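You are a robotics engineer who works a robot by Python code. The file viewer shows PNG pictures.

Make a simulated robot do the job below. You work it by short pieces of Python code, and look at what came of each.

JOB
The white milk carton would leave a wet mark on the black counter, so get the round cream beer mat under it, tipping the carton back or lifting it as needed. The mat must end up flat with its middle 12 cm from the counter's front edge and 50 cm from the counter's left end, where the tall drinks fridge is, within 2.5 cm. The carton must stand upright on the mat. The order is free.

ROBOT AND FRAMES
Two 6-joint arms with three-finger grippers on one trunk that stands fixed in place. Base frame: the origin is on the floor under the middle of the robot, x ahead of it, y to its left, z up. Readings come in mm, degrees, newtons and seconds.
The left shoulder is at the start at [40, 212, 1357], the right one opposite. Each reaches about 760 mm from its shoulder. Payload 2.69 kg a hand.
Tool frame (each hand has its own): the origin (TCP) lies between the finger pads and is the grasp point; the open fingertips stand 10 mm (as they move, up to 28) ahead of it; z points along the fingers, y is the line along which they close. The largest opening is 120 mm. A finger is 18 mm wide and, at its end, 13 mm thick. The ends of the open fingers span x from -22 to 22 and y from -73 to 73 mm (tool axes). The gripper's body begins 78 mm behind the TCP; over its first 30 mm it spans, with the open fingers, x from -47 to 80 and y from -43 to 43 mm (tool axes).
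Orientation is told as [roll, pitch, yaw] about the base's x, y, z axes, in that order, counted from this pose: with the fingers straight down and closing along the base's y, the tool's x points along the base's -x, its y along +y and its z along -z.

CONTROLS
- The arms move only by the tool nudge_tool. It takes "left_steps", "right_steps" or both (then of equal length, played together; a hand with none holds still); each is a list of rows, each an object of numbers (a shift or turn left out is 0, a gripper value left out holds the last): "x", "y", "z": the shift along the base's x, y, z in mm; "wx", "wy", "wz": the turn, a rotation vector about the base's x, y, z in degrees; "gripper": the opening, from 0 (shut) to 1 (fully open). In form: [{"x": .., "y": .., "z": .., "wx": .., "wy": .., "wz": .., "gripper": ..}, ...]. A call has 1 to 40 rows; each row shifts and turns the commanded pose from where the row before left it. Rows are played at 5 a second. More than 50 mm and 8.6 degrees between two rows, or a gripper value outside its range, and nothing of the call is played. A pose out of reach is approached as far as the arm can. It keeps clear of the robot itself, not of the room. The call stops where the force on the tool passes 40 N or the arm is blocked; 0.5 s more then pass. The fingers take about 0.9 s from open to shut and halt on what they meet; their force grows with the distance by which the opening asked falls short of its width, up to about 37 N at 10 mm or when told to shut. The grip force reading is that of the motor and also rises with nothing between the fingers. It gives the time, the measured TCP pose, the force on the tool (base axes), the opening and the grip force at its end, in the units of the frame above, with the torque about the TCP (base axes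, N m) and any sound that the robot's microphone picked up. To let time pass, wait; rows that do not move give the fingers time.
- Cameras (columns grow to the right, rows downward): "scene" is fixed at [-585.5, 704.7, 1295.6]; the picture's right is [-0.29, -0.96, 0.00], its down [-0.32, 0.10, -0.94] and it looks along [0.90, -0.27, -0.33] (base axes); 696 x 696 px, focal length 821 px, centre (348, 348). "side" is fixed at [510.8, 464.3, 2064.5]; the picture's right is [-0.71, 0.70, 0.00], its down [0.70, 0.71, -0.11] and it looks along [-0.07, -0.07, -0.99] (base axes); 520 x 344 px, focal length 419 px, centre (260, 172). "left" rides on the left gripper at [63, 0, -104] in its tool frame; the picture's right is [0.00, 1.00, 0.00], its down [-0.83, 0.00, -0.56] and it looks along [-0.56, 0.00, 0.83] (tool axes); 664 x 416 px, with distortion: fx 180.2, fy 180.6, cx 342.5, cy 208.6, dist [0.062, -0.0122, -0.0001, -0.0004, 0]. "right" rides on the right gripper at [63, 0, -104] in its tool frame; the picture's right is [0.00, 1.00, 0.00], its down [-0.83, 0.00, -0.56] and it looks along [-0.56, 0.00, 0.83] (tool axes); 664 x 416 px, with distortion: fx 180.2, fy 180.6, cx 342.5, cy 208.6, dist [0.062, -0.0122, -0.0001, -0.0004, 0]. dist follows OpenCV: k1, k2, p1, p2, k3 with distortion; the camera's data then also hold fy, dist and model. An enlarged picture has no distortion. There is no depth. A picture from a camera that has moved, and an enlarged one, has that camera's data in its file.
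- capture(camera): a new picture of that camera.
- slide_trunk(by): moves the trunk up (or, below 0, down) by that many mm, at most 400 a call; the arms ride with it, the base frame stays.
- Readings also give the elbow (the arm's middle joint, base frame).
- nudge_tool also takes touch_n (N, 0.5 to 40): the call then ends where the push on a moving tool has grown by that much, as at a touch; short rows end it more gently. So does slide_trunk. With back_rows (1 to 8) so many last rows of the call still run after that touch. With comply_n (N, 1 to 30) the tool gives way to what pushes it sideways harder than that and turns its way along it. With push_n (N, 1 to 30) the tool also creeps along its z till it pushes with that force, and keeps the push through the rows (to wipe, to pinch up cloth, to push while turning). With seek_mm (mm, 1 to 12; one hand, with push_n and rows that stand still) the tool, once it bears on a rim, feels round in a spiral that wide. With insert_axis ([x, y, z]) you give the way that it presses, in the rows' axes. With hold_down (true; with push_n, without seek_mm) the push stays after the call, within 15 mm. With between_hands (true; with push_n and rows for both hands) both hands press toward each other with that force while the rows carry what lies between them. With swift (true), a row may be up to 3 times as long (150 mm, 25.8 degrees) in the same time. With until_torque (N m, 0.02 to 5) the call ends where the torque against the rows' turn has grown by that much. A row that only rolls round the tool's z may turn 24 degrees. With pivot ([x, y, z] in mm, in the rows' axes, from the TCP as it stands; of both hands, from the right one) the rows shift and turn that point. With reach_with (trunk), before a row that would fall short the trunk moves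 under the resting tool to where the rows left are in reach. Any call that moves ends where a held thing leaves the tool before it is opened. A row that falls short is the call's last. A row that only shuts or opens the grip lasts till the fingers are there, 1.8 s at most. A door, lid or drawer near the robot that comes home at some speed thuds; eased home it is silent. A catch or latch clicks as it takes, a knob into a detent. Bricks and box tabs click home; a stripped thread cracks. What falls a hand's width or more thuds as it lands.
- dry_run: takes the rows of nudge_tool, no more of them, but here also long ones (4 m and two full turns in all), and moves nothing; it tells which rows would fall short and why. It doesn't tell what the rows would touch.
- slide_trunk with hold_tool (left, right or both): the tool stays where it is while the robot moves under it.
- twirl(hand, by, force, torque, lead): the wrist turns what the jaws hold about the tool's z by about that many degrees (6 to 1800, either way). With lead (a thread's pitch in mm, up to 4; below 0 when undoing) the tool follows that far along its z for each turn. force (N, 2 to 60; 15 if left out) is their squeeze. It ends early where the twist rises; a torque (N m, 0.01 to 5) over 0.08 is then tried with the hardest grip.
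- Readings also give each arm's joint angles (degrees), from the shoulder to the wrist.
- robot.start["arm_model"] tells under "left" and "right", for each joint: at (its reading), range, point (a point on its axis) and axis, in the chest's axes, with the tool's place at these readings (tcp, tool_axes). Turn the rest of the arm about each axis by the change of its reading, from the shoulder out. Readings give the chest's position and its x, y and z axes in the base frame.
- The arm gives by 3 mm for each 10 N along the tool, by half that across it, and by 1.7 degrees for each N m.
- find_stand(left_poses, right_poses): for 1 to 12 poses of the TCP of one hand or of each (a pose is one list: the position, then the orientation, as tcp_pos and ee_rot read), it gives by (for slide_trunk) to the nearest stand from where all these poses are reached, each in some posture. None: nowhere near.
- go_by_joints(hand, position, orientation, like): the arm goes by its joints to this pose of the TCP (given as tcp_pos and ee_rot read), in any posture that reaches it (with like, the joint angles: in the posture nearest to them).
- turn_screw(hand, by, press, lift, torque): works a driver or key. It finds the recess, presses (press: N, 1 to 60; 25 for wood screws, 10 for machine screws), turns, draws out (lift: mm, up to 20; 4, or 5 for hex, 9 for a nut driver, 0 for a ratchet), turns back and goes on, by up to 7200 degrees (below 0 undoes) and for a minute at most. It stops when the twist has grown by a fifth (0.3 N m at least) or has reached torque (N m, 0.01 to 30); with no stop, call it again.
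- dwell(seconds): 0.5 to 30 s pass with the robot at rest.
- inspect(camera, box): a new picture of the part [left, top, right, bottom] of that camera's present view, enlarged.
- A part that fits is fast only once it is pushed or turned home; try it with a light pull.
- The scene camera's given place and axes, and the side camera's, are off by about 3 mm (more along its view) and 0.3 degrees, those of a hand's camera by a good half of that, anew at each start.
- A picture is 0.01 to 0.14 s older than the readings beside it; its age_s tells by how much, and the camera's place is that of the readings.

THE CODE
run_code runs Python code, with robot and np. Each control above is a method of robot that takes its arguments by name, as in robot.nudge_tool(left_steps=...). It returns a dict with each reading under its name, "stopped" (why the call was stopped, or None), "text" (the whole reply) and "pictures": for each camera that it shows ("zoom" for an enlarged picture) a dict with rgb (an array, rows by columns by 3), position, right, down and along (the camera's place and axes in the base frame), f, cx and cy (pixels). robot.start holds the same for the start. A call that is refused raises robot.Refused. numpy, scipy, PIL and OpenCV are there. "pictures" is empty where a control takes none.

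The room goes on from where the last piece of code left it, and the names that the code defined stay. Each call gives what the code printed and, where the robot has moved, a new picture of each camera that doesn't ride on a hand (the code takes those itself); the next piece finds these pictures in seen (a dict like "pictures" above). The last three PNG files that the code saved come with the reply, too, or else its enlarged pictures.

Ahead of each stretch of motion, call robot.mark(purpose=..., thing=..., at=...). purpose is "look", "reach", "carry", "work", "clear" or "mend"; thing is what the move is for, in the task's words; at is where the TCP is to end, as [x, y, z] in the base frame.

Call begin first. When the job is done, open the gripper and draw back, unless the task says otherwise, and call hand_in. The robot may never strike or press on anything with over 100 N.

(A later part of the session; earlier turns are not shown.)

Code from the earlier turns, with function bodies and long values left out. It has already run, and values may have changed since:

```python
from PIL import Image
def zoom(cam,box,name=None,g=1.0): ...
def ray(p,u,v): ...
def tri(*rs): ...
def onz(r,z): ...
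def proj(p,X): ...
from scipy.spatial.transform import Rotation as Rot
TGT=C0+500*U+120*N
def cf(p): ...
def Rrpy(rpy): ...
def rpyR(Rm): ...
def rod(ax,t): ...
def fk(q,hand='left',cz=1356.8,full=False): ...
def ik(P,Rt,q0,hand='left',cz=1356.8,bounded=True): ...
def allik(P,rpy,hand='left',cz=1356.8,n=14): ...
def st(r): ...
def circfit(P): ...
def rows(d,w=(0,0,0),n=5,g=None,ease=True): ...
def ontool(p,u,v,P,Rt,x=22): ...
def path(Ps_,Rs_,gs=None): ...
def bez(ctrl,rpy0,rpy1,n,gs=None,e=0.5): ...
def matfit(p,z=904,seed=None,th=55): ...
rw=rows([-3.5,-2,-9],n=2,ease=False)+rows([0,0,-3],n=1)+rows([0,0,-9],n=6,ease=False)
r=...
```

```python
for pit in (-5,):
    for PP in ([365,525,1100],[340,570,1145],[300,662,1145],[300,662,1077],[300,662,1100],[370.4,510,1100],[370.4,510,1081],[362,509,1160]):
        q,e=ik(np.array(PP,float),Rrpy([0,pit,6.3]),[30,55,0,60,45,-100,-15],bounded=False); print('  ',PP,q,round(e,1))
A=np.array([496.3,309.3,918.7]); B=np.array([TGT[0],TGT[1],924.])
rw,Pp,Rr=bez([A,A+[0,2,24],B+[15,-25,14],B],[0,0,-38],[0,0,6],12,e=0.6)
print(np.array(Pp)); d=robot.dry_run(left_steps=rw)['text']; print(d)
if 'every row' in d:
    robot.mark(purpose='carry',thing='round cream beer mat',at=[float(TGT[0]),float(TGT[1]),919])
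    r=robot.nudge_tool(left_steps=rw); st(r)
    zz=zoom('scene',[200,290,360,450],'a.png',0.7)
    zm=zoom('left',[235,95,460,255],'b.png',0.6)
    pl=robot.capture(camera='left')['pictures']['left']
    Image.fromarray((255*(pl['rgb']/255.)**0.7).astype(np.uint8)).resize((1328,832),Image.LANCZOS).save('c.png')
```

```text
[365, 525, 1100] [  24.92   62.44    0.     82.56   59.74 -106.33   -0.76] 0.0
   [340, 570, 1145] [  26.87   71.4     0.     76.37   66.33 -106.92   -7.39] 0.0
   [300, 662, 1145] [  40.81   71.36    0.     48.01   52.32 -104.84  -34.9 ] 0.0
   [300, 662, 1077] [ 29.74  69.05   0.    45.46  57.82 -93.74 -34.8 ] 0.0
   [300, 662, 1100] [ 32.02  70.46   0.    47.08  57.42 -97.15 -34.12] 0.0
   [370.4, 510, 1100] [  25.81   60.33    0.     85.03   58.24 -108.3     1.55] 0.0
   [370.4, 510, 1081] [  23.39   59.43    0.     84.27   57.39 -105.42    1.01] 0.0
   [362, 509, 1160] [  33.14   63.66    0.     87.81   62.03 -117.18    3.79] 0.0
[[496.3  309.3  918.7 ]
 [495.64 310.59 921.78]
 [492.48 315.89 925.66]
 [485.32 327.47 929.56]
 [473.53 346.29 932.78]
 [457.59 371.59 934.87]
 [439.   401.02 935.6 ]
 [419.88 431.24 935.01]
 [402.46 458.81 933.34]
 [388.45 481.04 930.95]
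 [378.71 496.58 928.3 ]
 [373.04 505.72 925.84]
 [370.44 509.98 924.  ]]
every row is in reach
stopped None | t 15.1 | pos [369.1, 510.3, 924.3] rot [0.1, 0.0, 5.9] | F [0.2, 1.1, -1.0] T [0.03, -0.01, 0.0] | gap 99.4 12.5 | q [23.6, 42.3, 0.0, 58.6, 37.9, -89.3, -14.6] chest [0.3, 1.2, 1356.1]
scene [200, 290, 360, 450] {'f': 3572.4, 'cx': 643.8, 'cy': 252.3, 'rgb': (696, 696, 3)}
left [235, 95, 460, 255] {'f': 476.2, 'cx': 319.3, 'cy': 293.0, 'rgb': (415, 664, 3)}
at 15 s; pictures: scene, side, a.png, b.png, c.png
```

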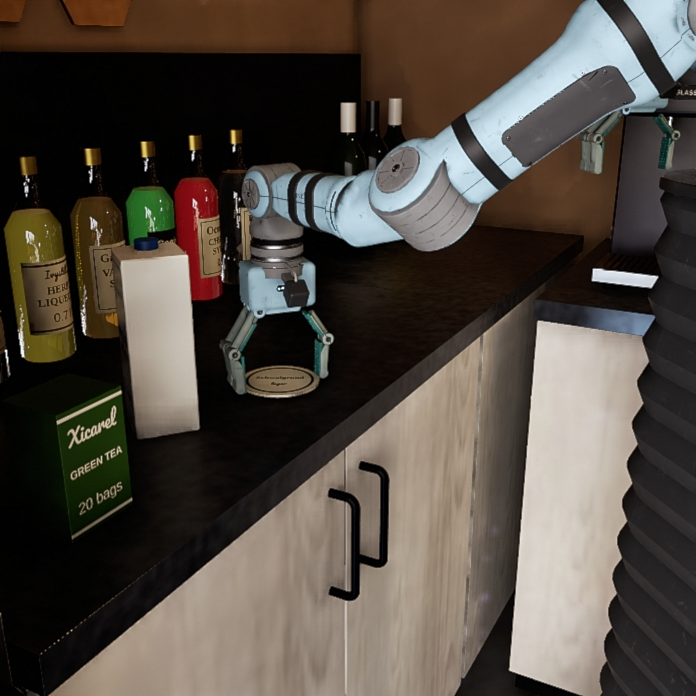

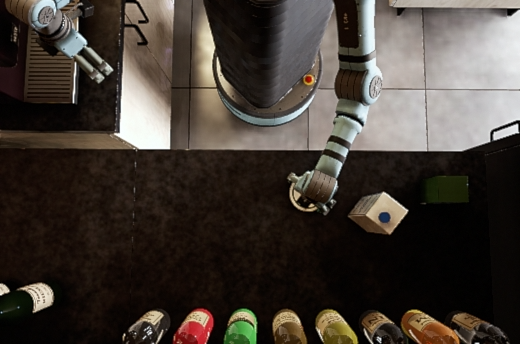

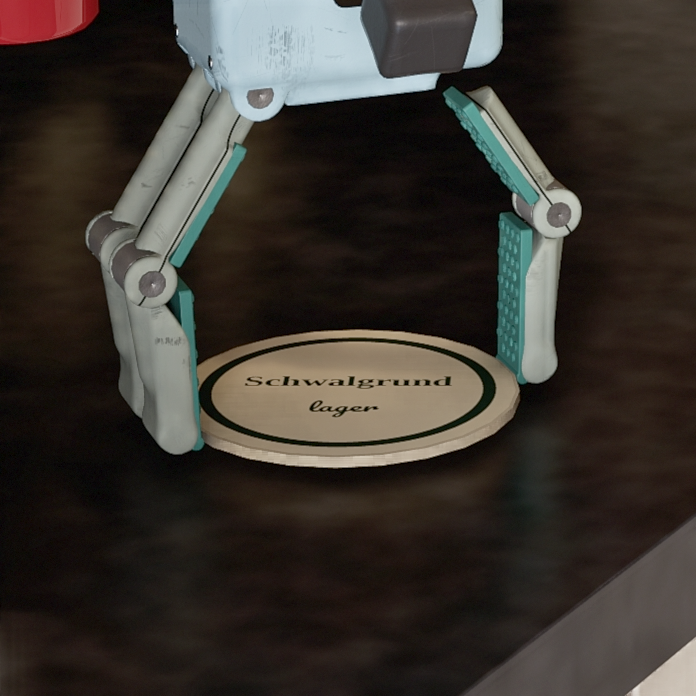

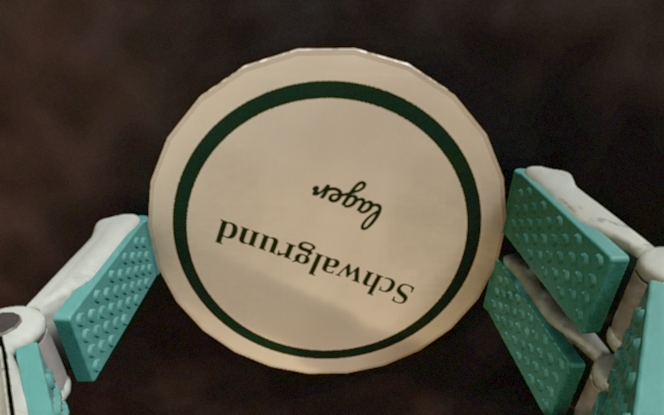

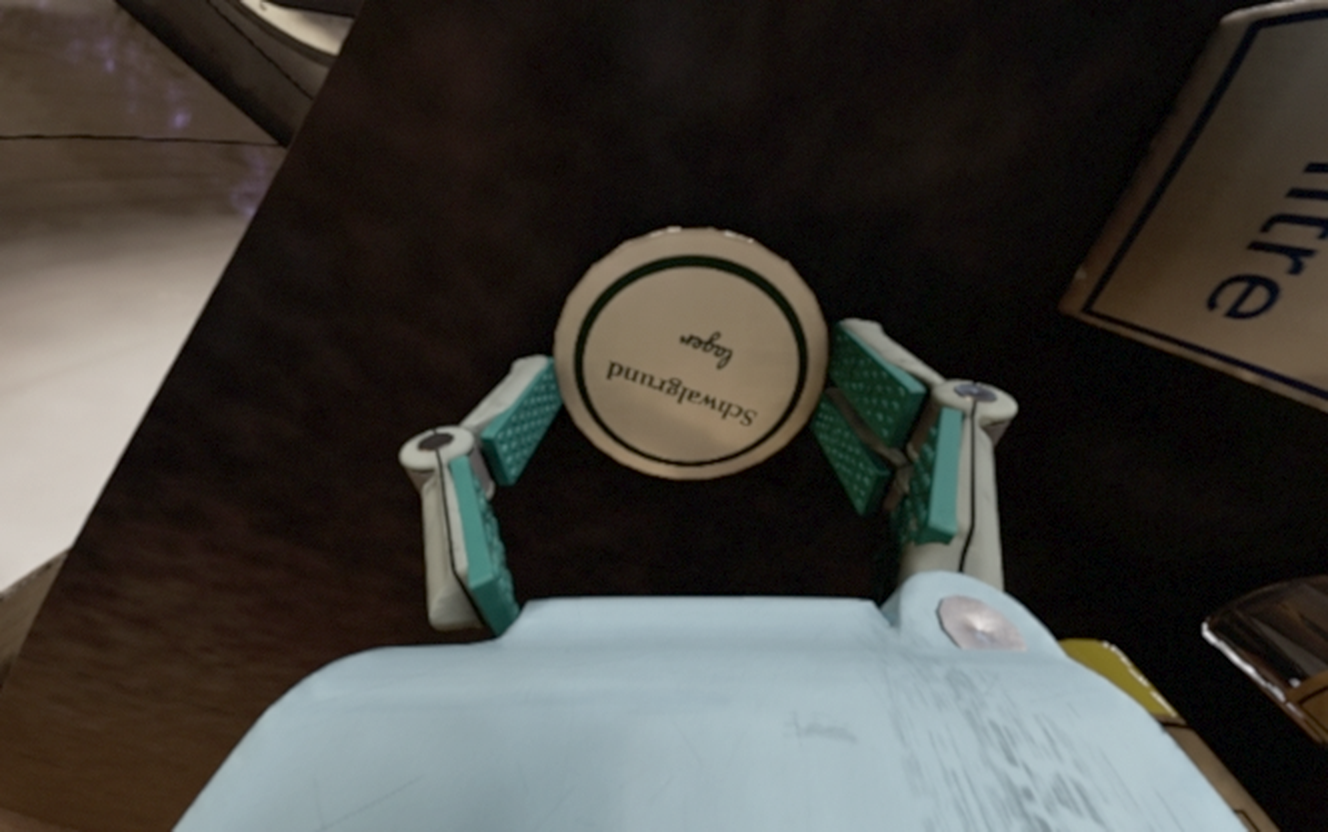

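```python
for u,v in ((362,0),(288,147),(180,355),(72,547)): print('edge',cf(onz(ray(pl,u/2-.25,v/2-.25),900)))
for u,v in ((1058,310),(1222,15)): print('carton foot',onz(ray(pl,u/2-.25,v/2-.25),900))
print('tcp',cf(r['left_tcp_pos']))
robot.mark(purpose='carry',thing='round cream beer mat',at=[float(TGT[0]),float(TGT[1]),919])
r=robot.nudge_tool(left_steps=rows([0,0,-9],n=5,ease=False),touch_n=3); st(r)
```

```text
edge [499.33   0.  ]
edge [542.67   0.12]
edge [638.36   1.07]
edge [804.95   0.78]
carton foot [337.   635.22 900.  ]
carton foot [267.6  626.93 900.  ]
tcp [498.83 119.28]
stopped stopped in row 5 (left hand): the force on the tool changed by as much as was asked; the commanded pose now lies on the row's line, as far along as the tool got | t 16.5 | pos [372.2, 510.7, 919.3] rot [0.3, 0.0, 5.8] | F [-0.8, -0.5, 0.9] T [-0.06, 0.02, -0.03] | gap 99.4 12.2 | q [24.4, 41.7, 0.0, 56.7, 37.1, -88.3, -15.6] chest [0.4, 1.0, 1356.1]
at 16 s; pictures: scene, side
```

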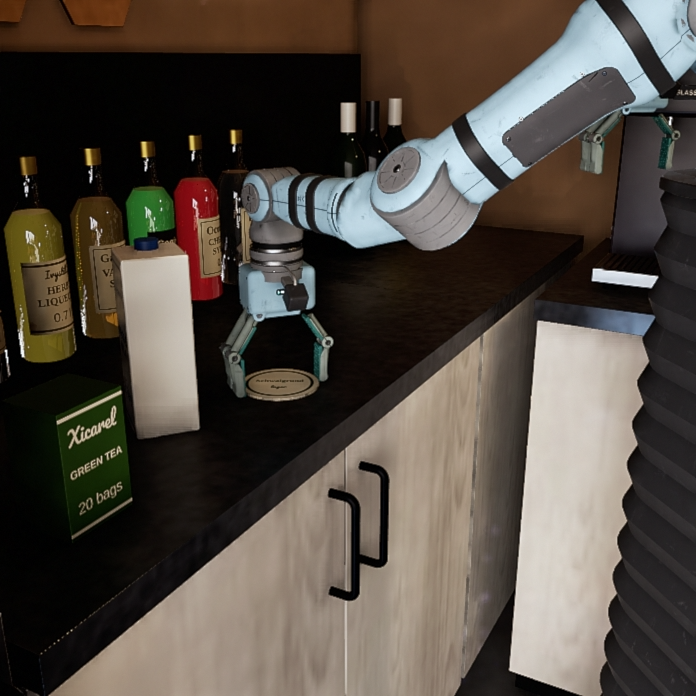

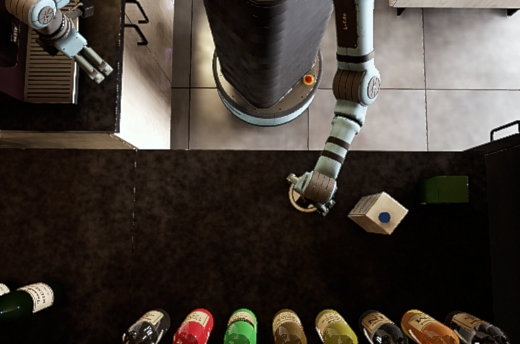

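```python
from scipy.interpolate import PchipInterpolator
def spl(W,rpy0,rpy1,n,gs=None,e=0.5,rot_end=1.0):
    W=np.array(W,float); sl=np.r_[0,np.cumsum(np.linalg.norm(np.diff(W,axis=0),axis=1))]; f=PchipInterpolator(sl/sl[-1],W)
    t=np.linspace(0,1,n+1); t=(1-e)*t+e*(3*t*t-2*t**3)
    Ra,Rb=Rrpy(rpy0),Rrpy(rpy1); w=Rot.from_matrix(Rb@Ra.T).as_rotvec()
    Pp=[f(x) for x in t]; Rr=[Rot.from_rotvec(w*min(1,x/rot_end)).as_matrix()@Ra for x in t]
    return path(Pp,Rr,gs),Pp,Rr
CAR=np.array([299.0,664.5]); OC=[0,-6,6.5]
rw,Pp,Rr=spl([[370.4,510,919],[370,510,970],[362,520,1090],[346,553,1139],[318,618,1148],[CAR[0],CAR[1],1128]],[0,0,6],OC,13,rot_end=0.5)
q=np.array(r['left_joint angles'])
for p_,r_ in zip(Pp,Rr):
    q,e=ik(p_,r_,q,bounded=False); print(p_,q,round(e,1))
d=robot.dry_run(left_steps=rw)['text']; print(d)
if 'every row' in d:
    robot.mark(purpose='clear',thing='round cream beer mat',at=[371,510,919])
    r=robot.nudge_tool(left_steps=[dict(gripper=1.0)]); st(r)
    robot.mark(purpose='reach',thing='white milk carton',at=[float(CAR[0]),float(CAR[1]),1079])
    r=robot.nudge_tool(left_steps=rw); st(r)
    zz=zoom('scene',[40,110,380,450],'a.png',0.7)
    zm=zoom('left',[235,95,460,255],'b.png',0.7)
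    zs=zoom('side',[262,162,352,222],'c.png',0.7)
```

```text
[370.4 510.  919. ] [ 24.11  41.86   0.    56.63  37.56 -88.15 -15.55] 0.0
[370.35 510.   935.82] [ 22.77  43.73   0.    61.4   39.75 -90.68 -13.28] 0.0
[370.15 510.   958.  ] [ 21.49  46.28   0.    66.83  42.69 -93.54 -10.46] 0.0
[369.71 510.16 984.69] [ 20.54  49.45   0.    72.3   46.31 -96.41  -7.3 ] 0.0
[ 368.48  511.46 1015.59] [ 20.07  53.35   0.    77.35  50.69 -99.07  -4.05] 0.0
[ 366.27  514.24 1048.71] [  20.11   57.82    0.     81.5    55.63 -101.17   -1.08] 0.0
[ 363.07  518.53 1081.29] [  20.5    62.54    0.     84.49   60.73 -102.48    1.28] 0.0
[ 357.16  529.14 1113.86] [  22.     67.24    0.     84.91   65.3  -103.98    1.46] 0.0
[ 346.82  551.23 1138.3 ] [  23.5    71.55    0.     81.53   68.56 -104.62   -2.01] 0.0
[ 334.93  577.98 1144.65] [  22.66   74.89    0.     76.15   70.74 -102.52   -7.38] 0.0
[ 322.45  607.38 1147.72] [  24.     76.24    0.     68.84   70.11 -101.74  -14.67] 0.0
[ 312.5   631.23 1145.97] [  27.38   75.58    0.     61.63   66.68 -101.9   -21.75] 0.0
[ 304.7   650.31 1137.25] [  30.9    74.09    0.     54.66   62.32 -101.19  -28.24] 0.0
[ 299.   664.5 1128. ] [  34.79   72.45    0.     48.32   57.68 -100.22  -33.81] 0.0
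every row is in reach
stopped None | t 17.0 | pos [371.0, 510.1, 918.7] rot [0.3, 0.0, 5.8] | F [-0.3, 0.0, 0.2] T [0.02, -0.02, -0.01] | gap 119.9 0.0 | q [24.2, 41.7, 0.0, 57.0, 37.1, -88.4, -15.4] chest [0.6, 1.2, 1356.1]
stopped None | t 20.1 | pos [296.7, 666.2, 1126.3] rot [-0.3, -6.0, 6.4] | F [0.4, 0.5, 0.5] T [0.05, 0.03, 0.0] | gap 119.9 0.1 | q [34.7, 72.5, 0.0, 47.9, 58.0, -100.1, -34.3] chest [0.6, 1.5, 1356.1]
scene [40, 110, 380, 450] {'f': 1681.1, 'cx': 630.5, 'cy': 487.2, 'rgb': (696, 696, 3)}
left [235, 95, 460, 255] {'f': 476.2, 'cx': 319.3, 'cy': 293.0, 'rgb': (415, 664, 3)}
side [262, 162, 352, 222] {'f': 2400.8, 'cx': -9.5, 'cy': 57.3, 'rgb': (344, 520, 3)}
at 20 s; pictures: scene, side, a.png, b.png, c.png
```

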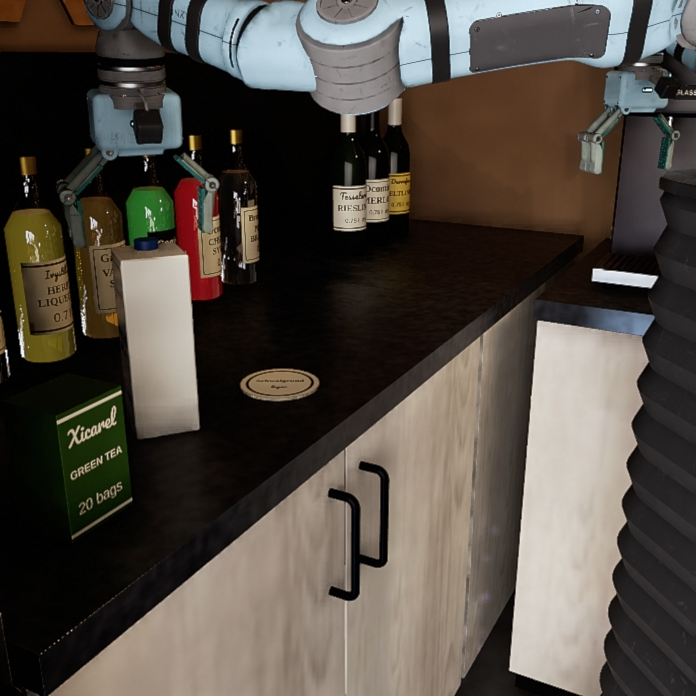

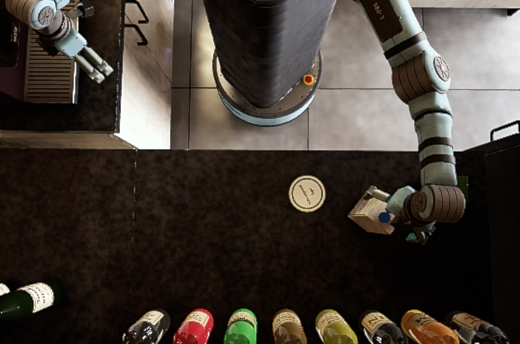

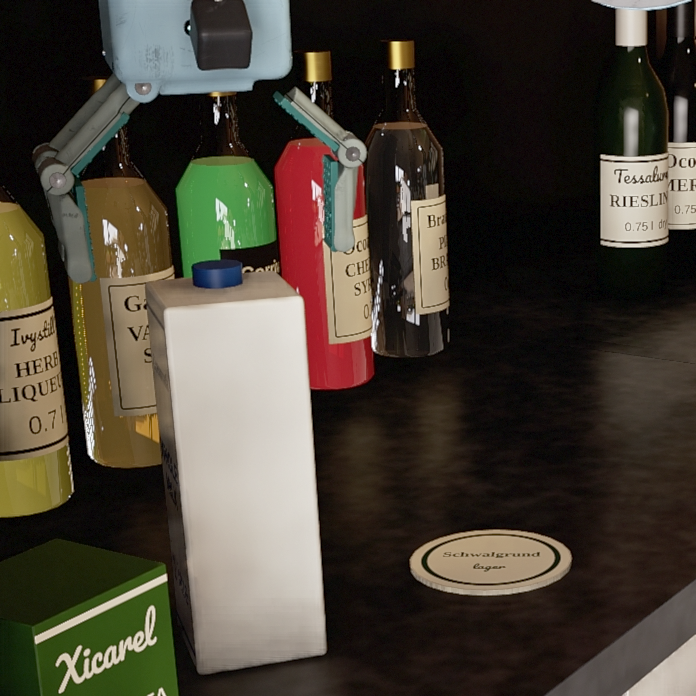

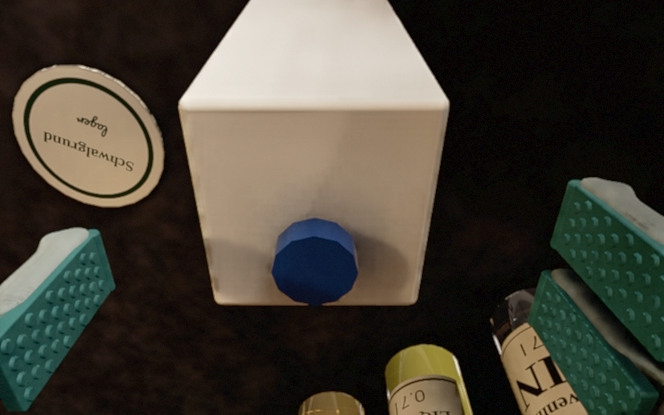

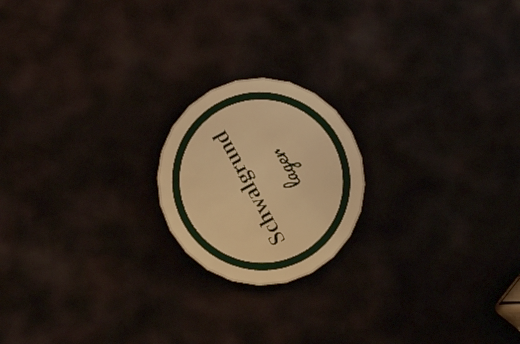

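```python
f1=matfit(zs,seed=TGT); f2=matfit(zm,seed=TGT); print(f1,cf(f1[0]),f2,cf(f2[0]))
P=np.array(r['left_tcp_pos']);Rt=Rrpy(r['left_ee_rot']); print('cam in tool',Rt.T@(zm['position']-P))
for zt in (1098,1100,1102):
    T=np.array([onz(ray(zm,u,v),zt) for u,v in ((178,106),(451,106),(417,306),(215,305))])
    print(zt,T.mean(0),[(round(np.linalg.norm(T[(i+1)%4]-T[i]),1),round(np.degrees(np.arctan2(*(T[(i+1)%4]-T[i])[1::-1])),1)) for i in range(4)],Rt.T@(T.mean(0)-P))
```

```text
(array([373.78, 511.34,  49.83]), np.float64(0.19290813232698548)) [501.4  123.32] (array([372.37, 513.11,  50.11]), np.float64(0.42533822876749755)) [499.15 123.57]
cam in tool [  60.68   -0.3  -104.92]
1098 [ 301.65  664.86 1098.  ] [(np.float64(71.0), np.float64(96.1)), (np.float64(69.1), np.float64(6.3)), (np.float64(71.2), np.float64(-84.1)), (np.float64(68.7), np.float64(-173.9))] [-1.79 -1.73 28.65]
1100 [ 300.45  664.76 1100.  ] [(np.float64(69.9), np.float64(96.1)), (np.float64(68.0), np.float64(6.3)), (np.float64(70.1), np.float64(-84.1)), (np.float64(67.7), np.float64(-173.9))] [-0.8  -1.71 26.54]
1102 [ 299.25  664.66 1102.  ] [(np.float64(68.7), np.float64(96.1)), (np.float64(66.9), np.float64(6.3)), (np.float64(68.9), np.float64(-84.1)), (np.float64(66.6), np.float64(-173.9))] [ 0.19 -1.69 24.42]
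at 20 s; pictures: none, as the robot has not moved
```

```python
robot.mark(purpose='reach',thing='white milk carton',at=[299,663,1079])
rw=rows([0,-1.5,-49],w=[0,0,-0.3],n=4,g=[112/120,102/120,92/120,84/120])+[dict(gripper=73/120),dict(gripper=61/120),dict()]
r=robot.nudge_tool(left_steps=rw); st(r)
zz=zoom('scene',[40,110,380,450],'a.png',0.7)
zm=zoom('left',[235,95,460,255],'b.png',0.7)
```

```text
stopped None | t 22.3 | pos [300.6, 663.4, 1077.6] rot [0.0, -6.0, 6.3] | F [0.1, -1.4, 0.0] T [-0.04, 0.01, 0.01] | gap 69.9 34.6 | q [28.1, 69.8, 0.0, 46.5, 60.0, -92.7, -34.0] chest [0.3, 0.8, 1356.1]
scene [40, 110, 380, 450] {'f': 1681.1, 'cx': 630.5, 'cy': 487.2, 'rgb': (696, 696, 3)}
left [235, 95, 460, 255] {'f': 476.2, 'cx': 319.3, 'cy': 293.0, 'rgb': (415, 664, 3)}
at 22 s; pictures: scene, side, a.png, b.png
```

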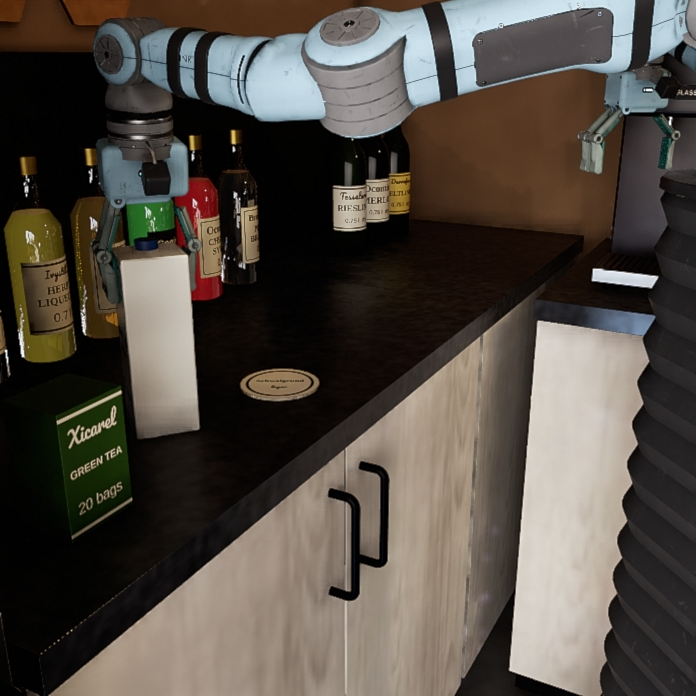

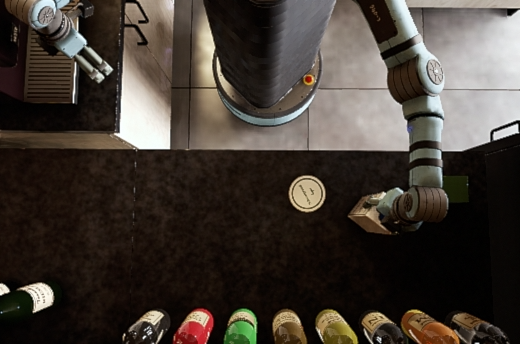

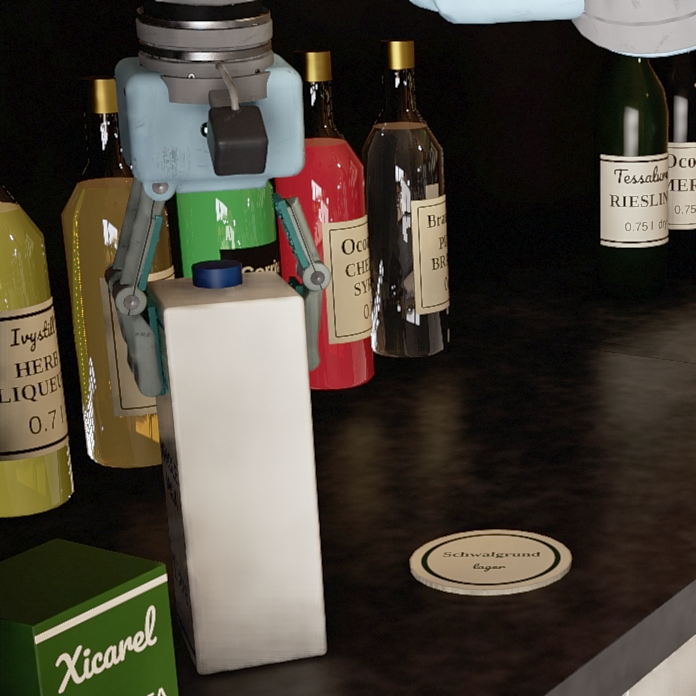

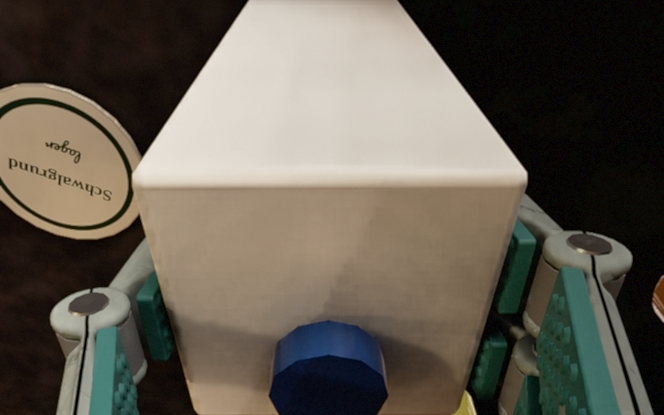

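```python
A=np.array([299,663,1079.]); B=A+[73.5,-152.5,15]
rw,Pp,Rr=bez([A,A+[0,0,48],B+[-3,6,26],B],OC,OC,12,e=0.6)
print(np.array(Pp)); d=robot.dry_run(left_steps=rw)['text']; print(d)
if 'every row' in d:
    robot.mark(purpose='carry',thing='white milk carton',at=[float(B[0]),float(B[1]),1082])
    r=robot.nudge_tool(left_steps=rw); st(r)
    zz=zoom('scene',[150,170,400,420],'a.png',0.7)
    zb=zoom('scene',[220,310,340,430],'b.png',0.7)
    zm=zoom('left',[245,30,445,230],'c.png',0.7)
```

```text
[[ 299.    663.   1079.  ]
 [ 299.42  662.13 1085.17]
 [ 301.42  657.97 1093.01]
 [ 305.94  648.59 1100.97]
 [ 313.32  633.24 1107.7 ]
 [ 323.22  612.68 1112.27]
 [ 334.62  589.   1114.25]
 [ 346.13  565.12 1113.65]
 [ 356.33  543.96 1110.91]
 [ 364.16  527.72 1106.71]
 [ 369.19  517.31 1101.91]
 [ 371.69  512.14 1097.4 ]
 [ 372.5   510.5  1094.  ]]
every row is in reach
stopped None | t 25.2 | pos [373.4, 512.9, 1093.6] rot [0.0, -6.0, 6.3] | F [-0.8, -0.7, -9.9] T [0.02, -0.02, 0.02] | gap 69.9 34.1 | q [24.7, 60.4, 0.0, 85.3, 58.4, -106.3, 1.9] chest [1.7, 2.0, 1356.3]
scene [150, 170, 400, 420] {'f': 2286.3, 'cx': 551.2, 'cy': 495.6, 'rgb': (696, 696, 3)}
scene [220, 310, 340, 430] {'f': 4763.2, 'cx': 742.4, 'cy': 220.4, 'rgb': (696, 696, 3)}
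left [245, 30, 445, 230] {'f': 390.1, 'cx': 326.6, 'cy': 368.8, 'rgb': (415, 664, 3)}
at 25 s; pictures: scene, side, a.png, b.png, c.png
```

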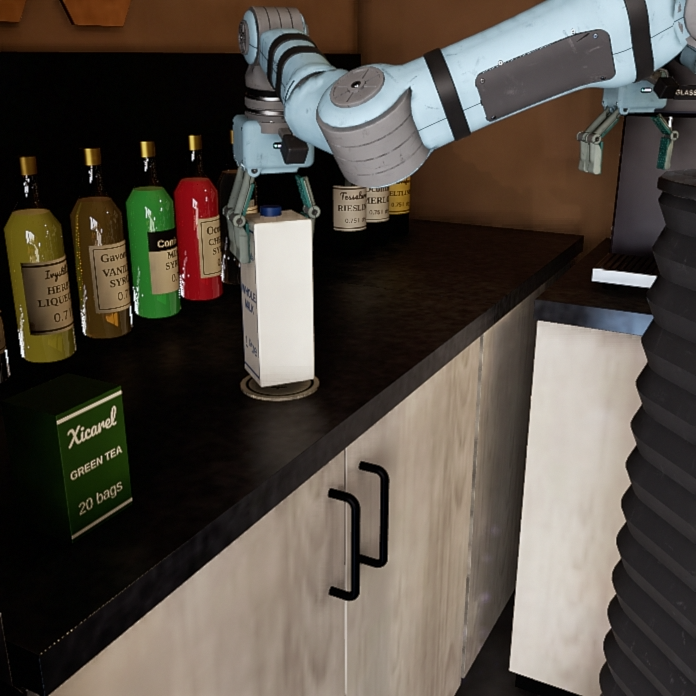

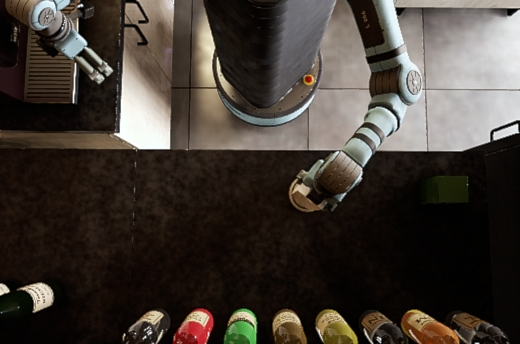

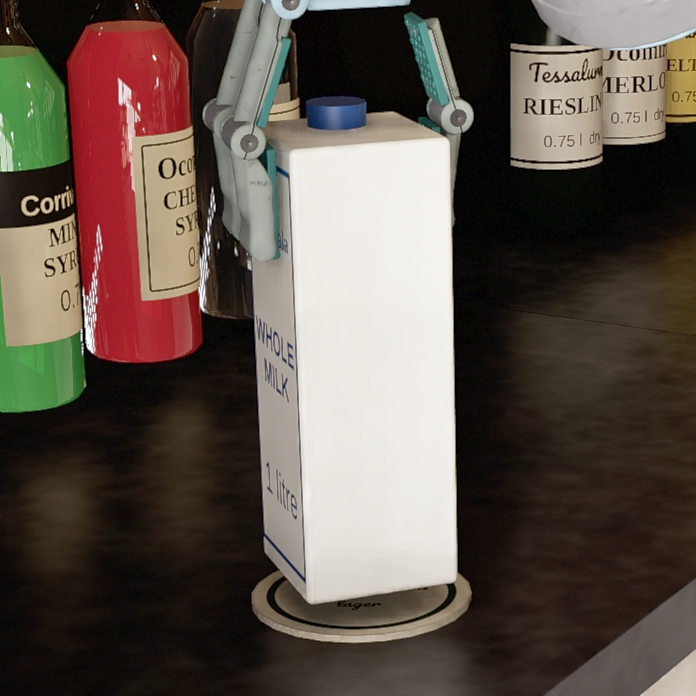

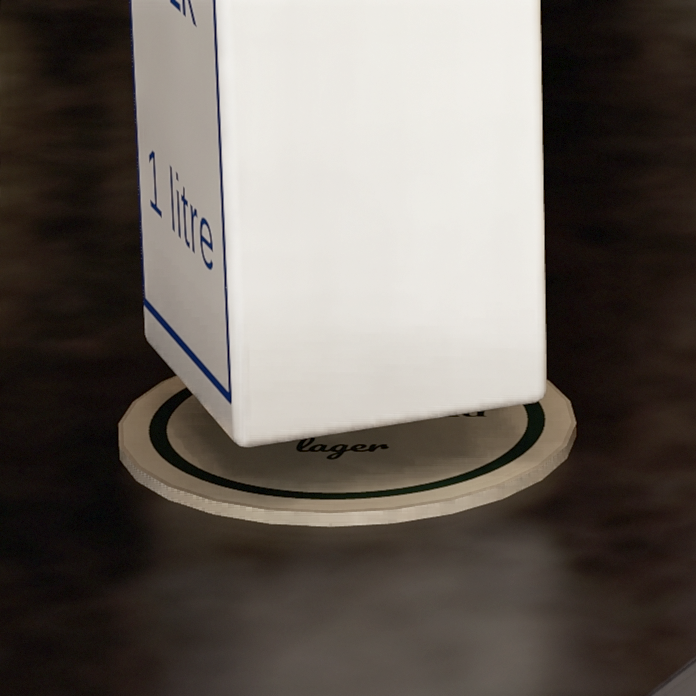

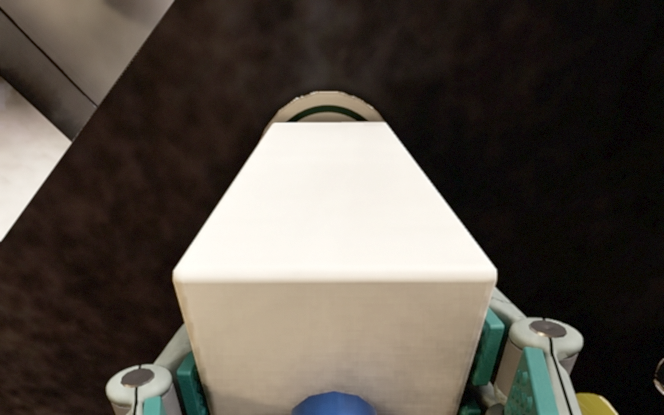

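```python
zb_=916
c_sc=(onz(ray(zb,144,340),zb_)+onz(ray(zb,547,401),zb_))/2
m_sc=circfit([onz(ray(zb,u,v),904) for u,v in ((118,428),(577,424),(348,512),(175,377),(200,495),(500,490))])
a_,b_=onz(ray(zm,272,122),zb_),onz(ray(zm,387,122),zb_); e_=(b_-a_)/np.linalg.norm(b_-a_); c_h=(a_+b_)/2+35*np.array([e_[1],-e_[0],0])
print('scene: carton',c_sc,'mat',m_sc,'| hand: carton',c_h,np.linalg.norm(b_-a_),'mat',f2[0])
dv=np.clip(((m_sc[0][:2]-c_sc[:2])+(f2[0][:2]-c_h[:2]))/2,-2,2); print(dv)
robot.mark(purpose='carry',thing='white milk carton',at=[373,511,1082])
r=robot.nudge_tool(left_steps=rows([dv[0]/2,dv[1]/2,-8],n=2,ease=False)+rows([0,0,-12],n=6,ease=False),touch_n=7); st(r)
zb=zoom('scene',[220,310,340,430],'b.png',0.7)
zm=zoom('left',[245,30,445,230],'c.png',0.7)
```

```text
scene: carton [376.88 507.92 916.  ] mat (array([374.93, 506.96,  50.44]), np.float64(0.6062103305406235)) | hand: carton [371.88 513.04 916.  ] 69.03668976056393 mat [372.37 513.11  50.11]
[-0.73 -0.45]
stopped stopped in row 8 (left hand): the force on the tool changed by as much as was asked; the commanded pose now lies on the row's line, as far along as the tool got | t 27.3 | pos [372.6, 512.1, 1080.3] rot [-0.1, -6.0, 6.3] | F [-0.6, -0.1, -8.7] T [0.01, -0.03, 0.01] | gap 69.9 34.2 | q [22.9, 59.9, 0.0, 84.9, 58.0, -104.4, 1.7] chest [1.4, 2.0, 1356.2]
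scene [220, 310, 340, 430] {'f': 4763.2, 'cx': 742.4, 'cy': 220.4, 'rgb': (696, 696, 3)}
left [245, 30, 445, 230] {'f': 390.1, 'cx': 326.6, 'cy': 368.8, 'rgb': (415, 664, 3)}
at 27 s; pictures: scene, side, b.png, c.png
```

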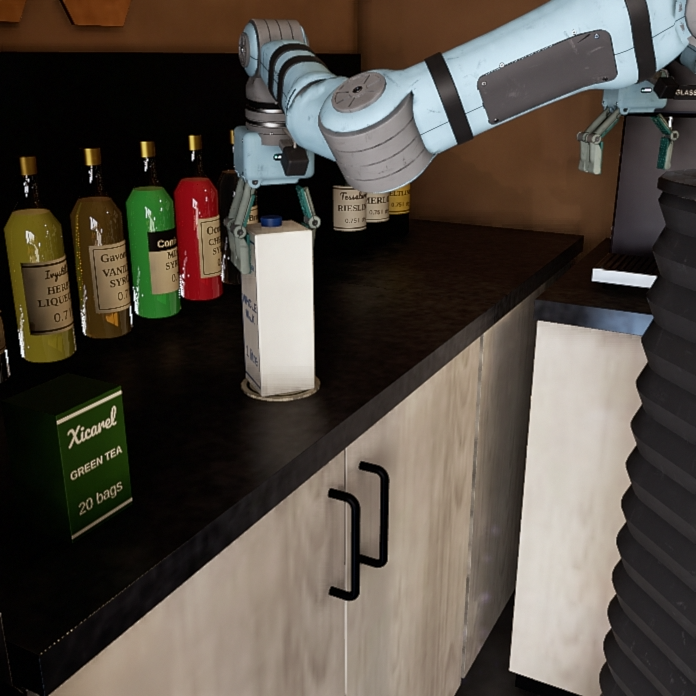

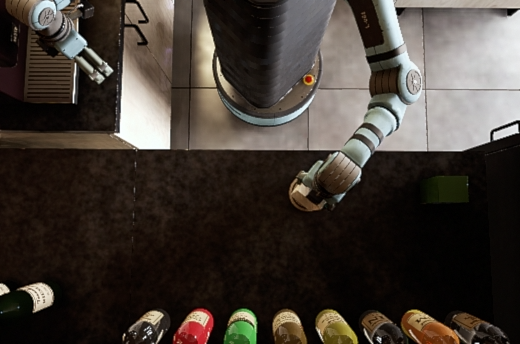

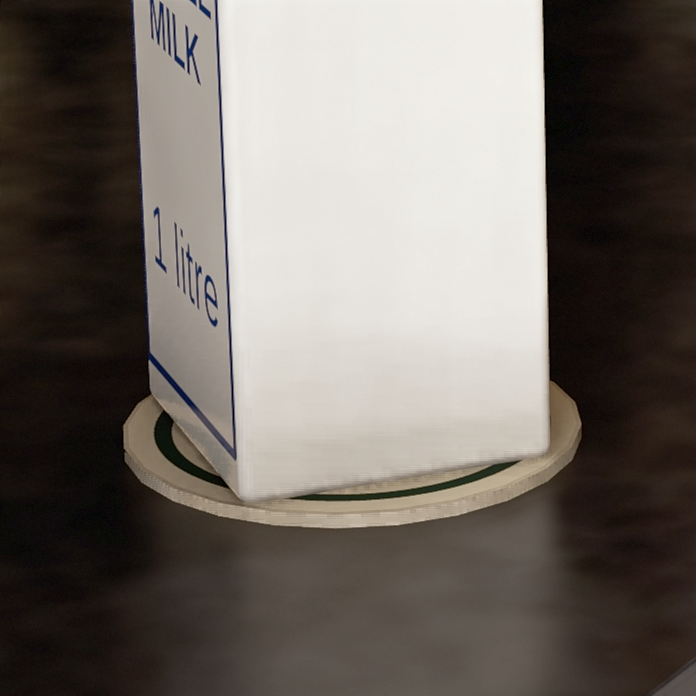

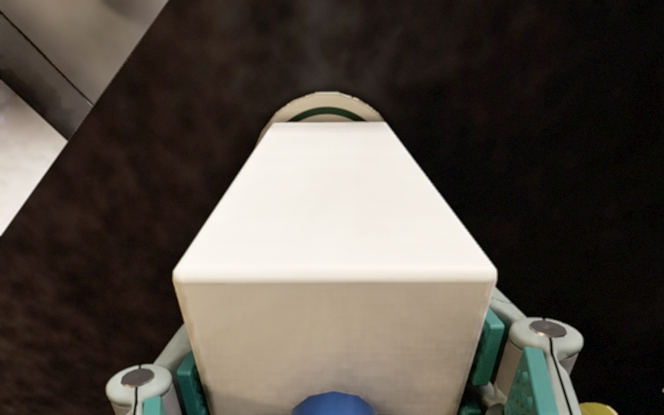

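```python
A=np.array([372.2,510.3,1079.])
for E,OE in (([315,480,1170],[0,-6,6.3]),([325,470,1170],[0,-9,6.3]),([300,495,1165],[0,-4,6.3])):
    rw,Pp,Rr=bez([A,A+[-2,0,55],A+[-10,-1,85],E],[0,-6,6.3],OE,7,e=0.5)
    q=np.array(r['left_joint angles']); print(E,OE)
    for p_,r_ in zip(Pp,Rr):
        q,e=ik(p_,r_,q,bounded=False); print('  ',p_,q,round(e,1))
```

```text
[315, 480, 1170] [0, -6, 6.3]
   [ 372.2  510.3 1079. ] [  22.35   59.91    0.     84.71   58.03 -103.65    1.4 ] 0.0
   [ 371.4   510.24 1094.62] [  23.94   60.99    0.     85.61   59.16 -105.78    2.09] 0.0
   [ 369.22  509.74 1114.55] [  25.91   62.43    0.     86.85   60.78 -108.45    3.11] 0.0
   [ 364.39  507.9  1134.22] [  27.17   64.45    0.     88.75   63.33 -110.67    4.82] 0.0
   [ 355.64  503.68 1150.36] [  26.3    67.82    0.     91.85   67.78 -111.06    7.85] 0.0
   [ 342.85  496.69 1161.41] [  21.69   73.96    0.     96.31   75.1  -107.46   12.42] 0.0
   [ 327.91  487.91 1167.51] [  6.41  89.98   0.   101.17  89.46 -90.79  17.43] 1.0
   [ 315.  480. 1170.] [  7.23  89.98   0.   103.4   89.87 -93.26  19.67] 8.8
[325, 470, 1170] [0, -9, 6.3]
   [ 372.2  510.3 1079. ] [  22.35   59.91    0.     84.71   58.03 -103.65    1.4 ] 0.0
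   [ 371.41  510.23 1094.62] [  23.47   61.34    0.     85.93   59.61 -105.2     2.38] 0.0
   [ 369.37  509.6  1114.55] [  24.77   63.33    0.     87.62   61.91 -106.99    3.81] 0.0
   [ 365.08  507.2  1134.22] [  25.27   65.98    0.     90.03   65.18 -108.11    6.03] 0.0
   [ 357.68  501.64 1150.36] [  23.69   69.95    0.     93.62   70.1  -107.25    9.55] 0.0
   [ 347.2   492.33 1161.41] [  18.36   76.76    0.     98.5    77.49 -102.11   14.51] 0.0
   [ 335.22  480.59 1167.51] [  6.21  89.98   0.   103.26  88.57 -88.38  19.54] 2.5
   [ 325.  470. 1170.] [  7.02  89.98   0.   106.27  88.73 -90.29  22.53] 8.8
[300, 495, 1165] [0, -4, 6.3]
   [ 372.2  510.3 1079. ] [  22.35   59.91    0.     84.71   58.03 -103.65    1.4 ] 0.0
   [ 371.38  510.26 1094.61] [  24.24   60.75    0.     85.4    58.86 -106.15    1.9 ] 0.0
   [ 369.01  509.95 1114.48] [  26.61   61.88    0.     86.33   60.07 -109.34    2.63] 0.0
   [ 363.34  508.94 1133.88] [  28.12   63.71    0.     87.88   62.33 -112.02    4.  ] 0.0
   [ 352.58  506.75 1149.34] [  27.     67.32    0.     90.66   67.01 -112.48    6.72] 0.0
   [ 336.32  503.22 1159.24] [  20.83   74.84    0.     94.84   75.78 -107.64   11.03] 0.0
   [ 316.95  498.87 1163.85] [  5.82  89.98   0.    98.39  89.89 -92.64  14.67] 4.4
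   [ 300.  495. 1165.] [  6.31  89.98   0.    99.51  90.32 -95.56  15.81] 15.0
at 27 s; pictures: none, as the robot has not moved
```

```python
A=np.array([372.2,510.3,1078.]); E=[340,468,1170]
rw,Pp,Rr=bez([A,A+[-2,0,55],A+[-8,-1,85],E],[0,-6,6.3],[0,-9,6.3],7,e=0.5,gs=[1.0]*7)
q=np.array(r['left_joint angles'])
for p_,r_ in zip(Pp,Rr):
    q,e=ik(p_,r_,q,bounded=False); print('  ',p_,q,round(e,1))
d=robot.dry_run(left_steps=[dict(z=-2)]+rw)['text']; print(d)
if 'every row' in d:
    robot.mark(purpose='clear',thing='white milk carton',at=E)
    r=robot.nudge_tool(left_steps=[dict(z=-2),dict(gripper=76/120),dict(gripper=100/120)]+rw); st(r)
    zz=zoom('scene',[110,90,450,430],'a.png',0.7)
    zb=zoom('scene',[220,310,340,430],'b.png',0.7)
    zs=zoom('side',[262,162,352,222],'c.png',0.7)
```

```text
[ 372.2  510.3 1078. ] [  22.24   59.85    0.     84.66   57.97 -103.51    1.37] 0.0
   [ 371.47  510.23 1093.62] [  23.37   61.27    0.     85.88   59.54 -105.07    2.33] 0.0
   [ 369.84  509.57 1113.56] [  24.81   63.13    0.     87.49   61.67 -106.96    3.69] 0.0
   [ 366.72  507.06 1133.29] [  25.82   65.31    0.     89.66   64.39 -108.5     5.66] 0.0
   [ 361.6   501.23 1149.57] [  25.48   68.06    0.     92.8    68.04 -108.84    8.7 ] 0.0
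   [ 354.57  491.46 1160.85] [  23.18   71.8     0.     97.04   72.8  -107.17   12.96] 0.0
   [ 346.67  479.13 1167.24] [  18.9    76.83    0.    101.8    78.24 -102.92   17.8 ] 0.0
   [ 340.  468. 1170.] [ 13.03  83.25   0.   105.8   83.68 -96.04  21.89] 0.0
every row is in reach
stopped None | t 30.6 | pos [341.5, 468.4, 1170.3] rot [0.1, -8.9, 6.1] | F [0.7, 0.1, 0.6] T [-0.03, 0.01, 0.01] | gap 119.9 0.0 | q [16.0, 80.2, 0.0, 105.6, 81.4, -99.8, 21.4] chest [-1.0, -0.3, 1357.4]
scene [110, 90, 450, 430] {'f': 1681.1, 'cx': 487.2, 'cy': 528.1, 'rgb': (696, 696, 3)}
scene [220, 310, 340, 430] {'f': 4763.2, 'cx': 742.4, 'cy': 220.4, 'rgb': (696, 696, 3)}
side [262, 162, 352, 222] {'f': 2400.8, 'cx': -9.5, 'cy': 57.3, 'rgb': (344, 520, 3)}
at 31 s; pictures: scene, side, a.png, b.png, c.png
```

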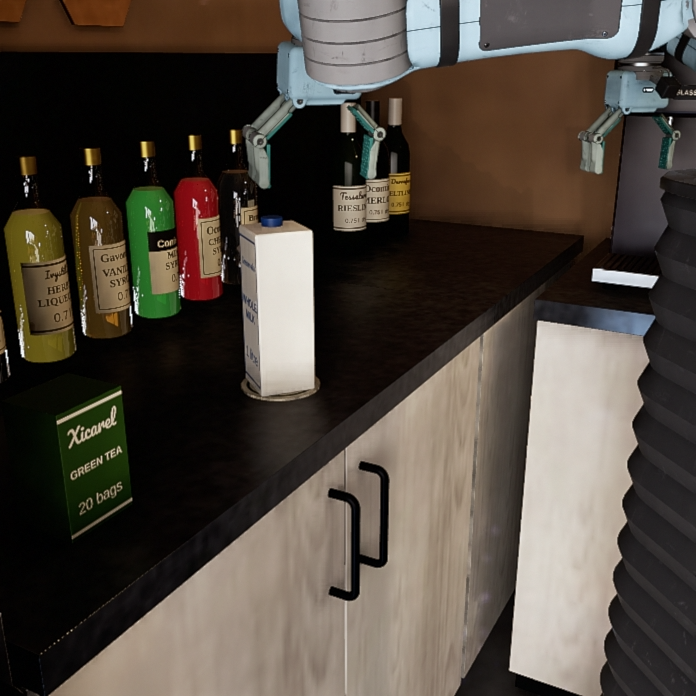

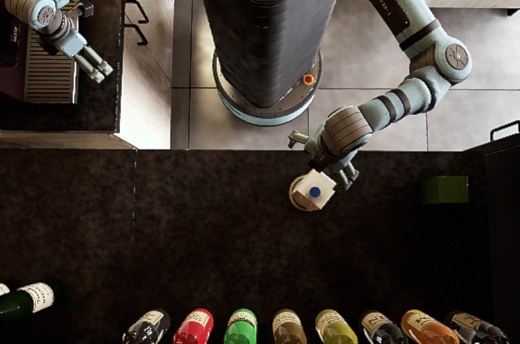

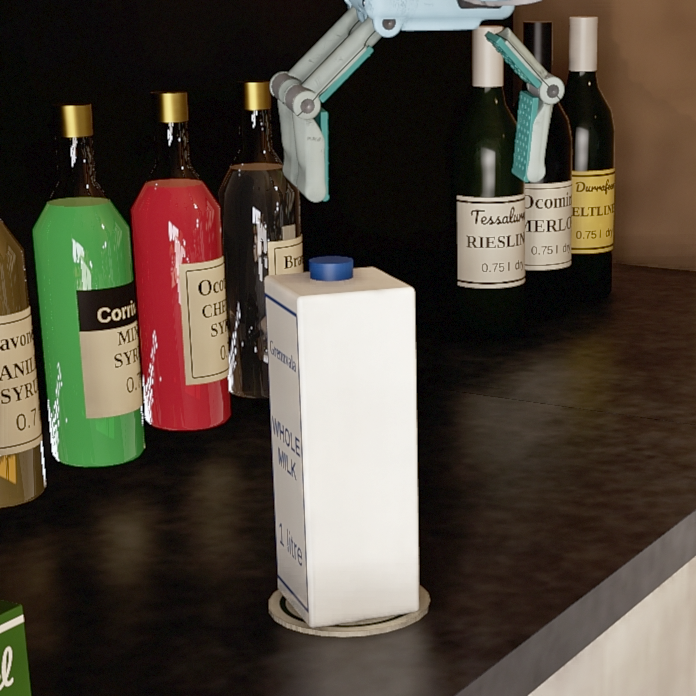

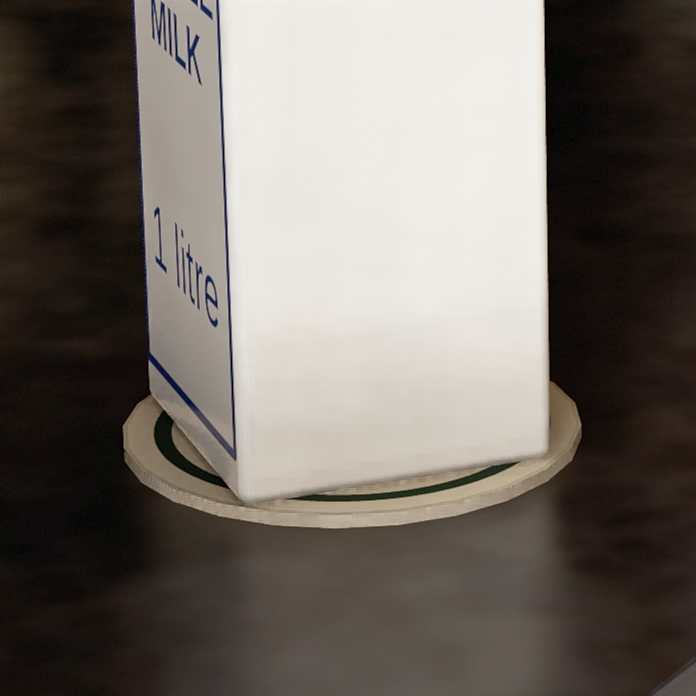

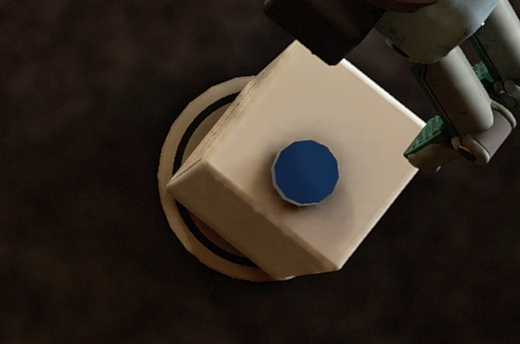

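```python
fs=circfit([onz(ray(zs,u,v),904) for u,v in ((250,75),(190,103),(158,177),(187,250),(262,281))]); print('side',fs,cf(fs[0]))
fc=circfit([onz(ray(zb,u,v),904) for u,v in ((123,430),(581,426),(350,514),(204,497),(504,492),(553,382))]); print('scene',fc,cf(fc[0]))
print('carton foot',(onz(ray(zb,149,393),904)+onz(ray(zb,550,456),904))/2)
```

```text
side (array([372.51, 510.5 ,  49.94]), np.float64(0.19586641025529758)) [501.1  121.83]
scene (array([373.56, 506.36,  50.35]), np.float64(0.5863619454946152)) [504.77 119.64]
carton foot [374.78 507.81 904.  ]
at 31 s; pictures: none, as the robot has not moved
```

Request:
hand_in()

```text
Handed in.
```

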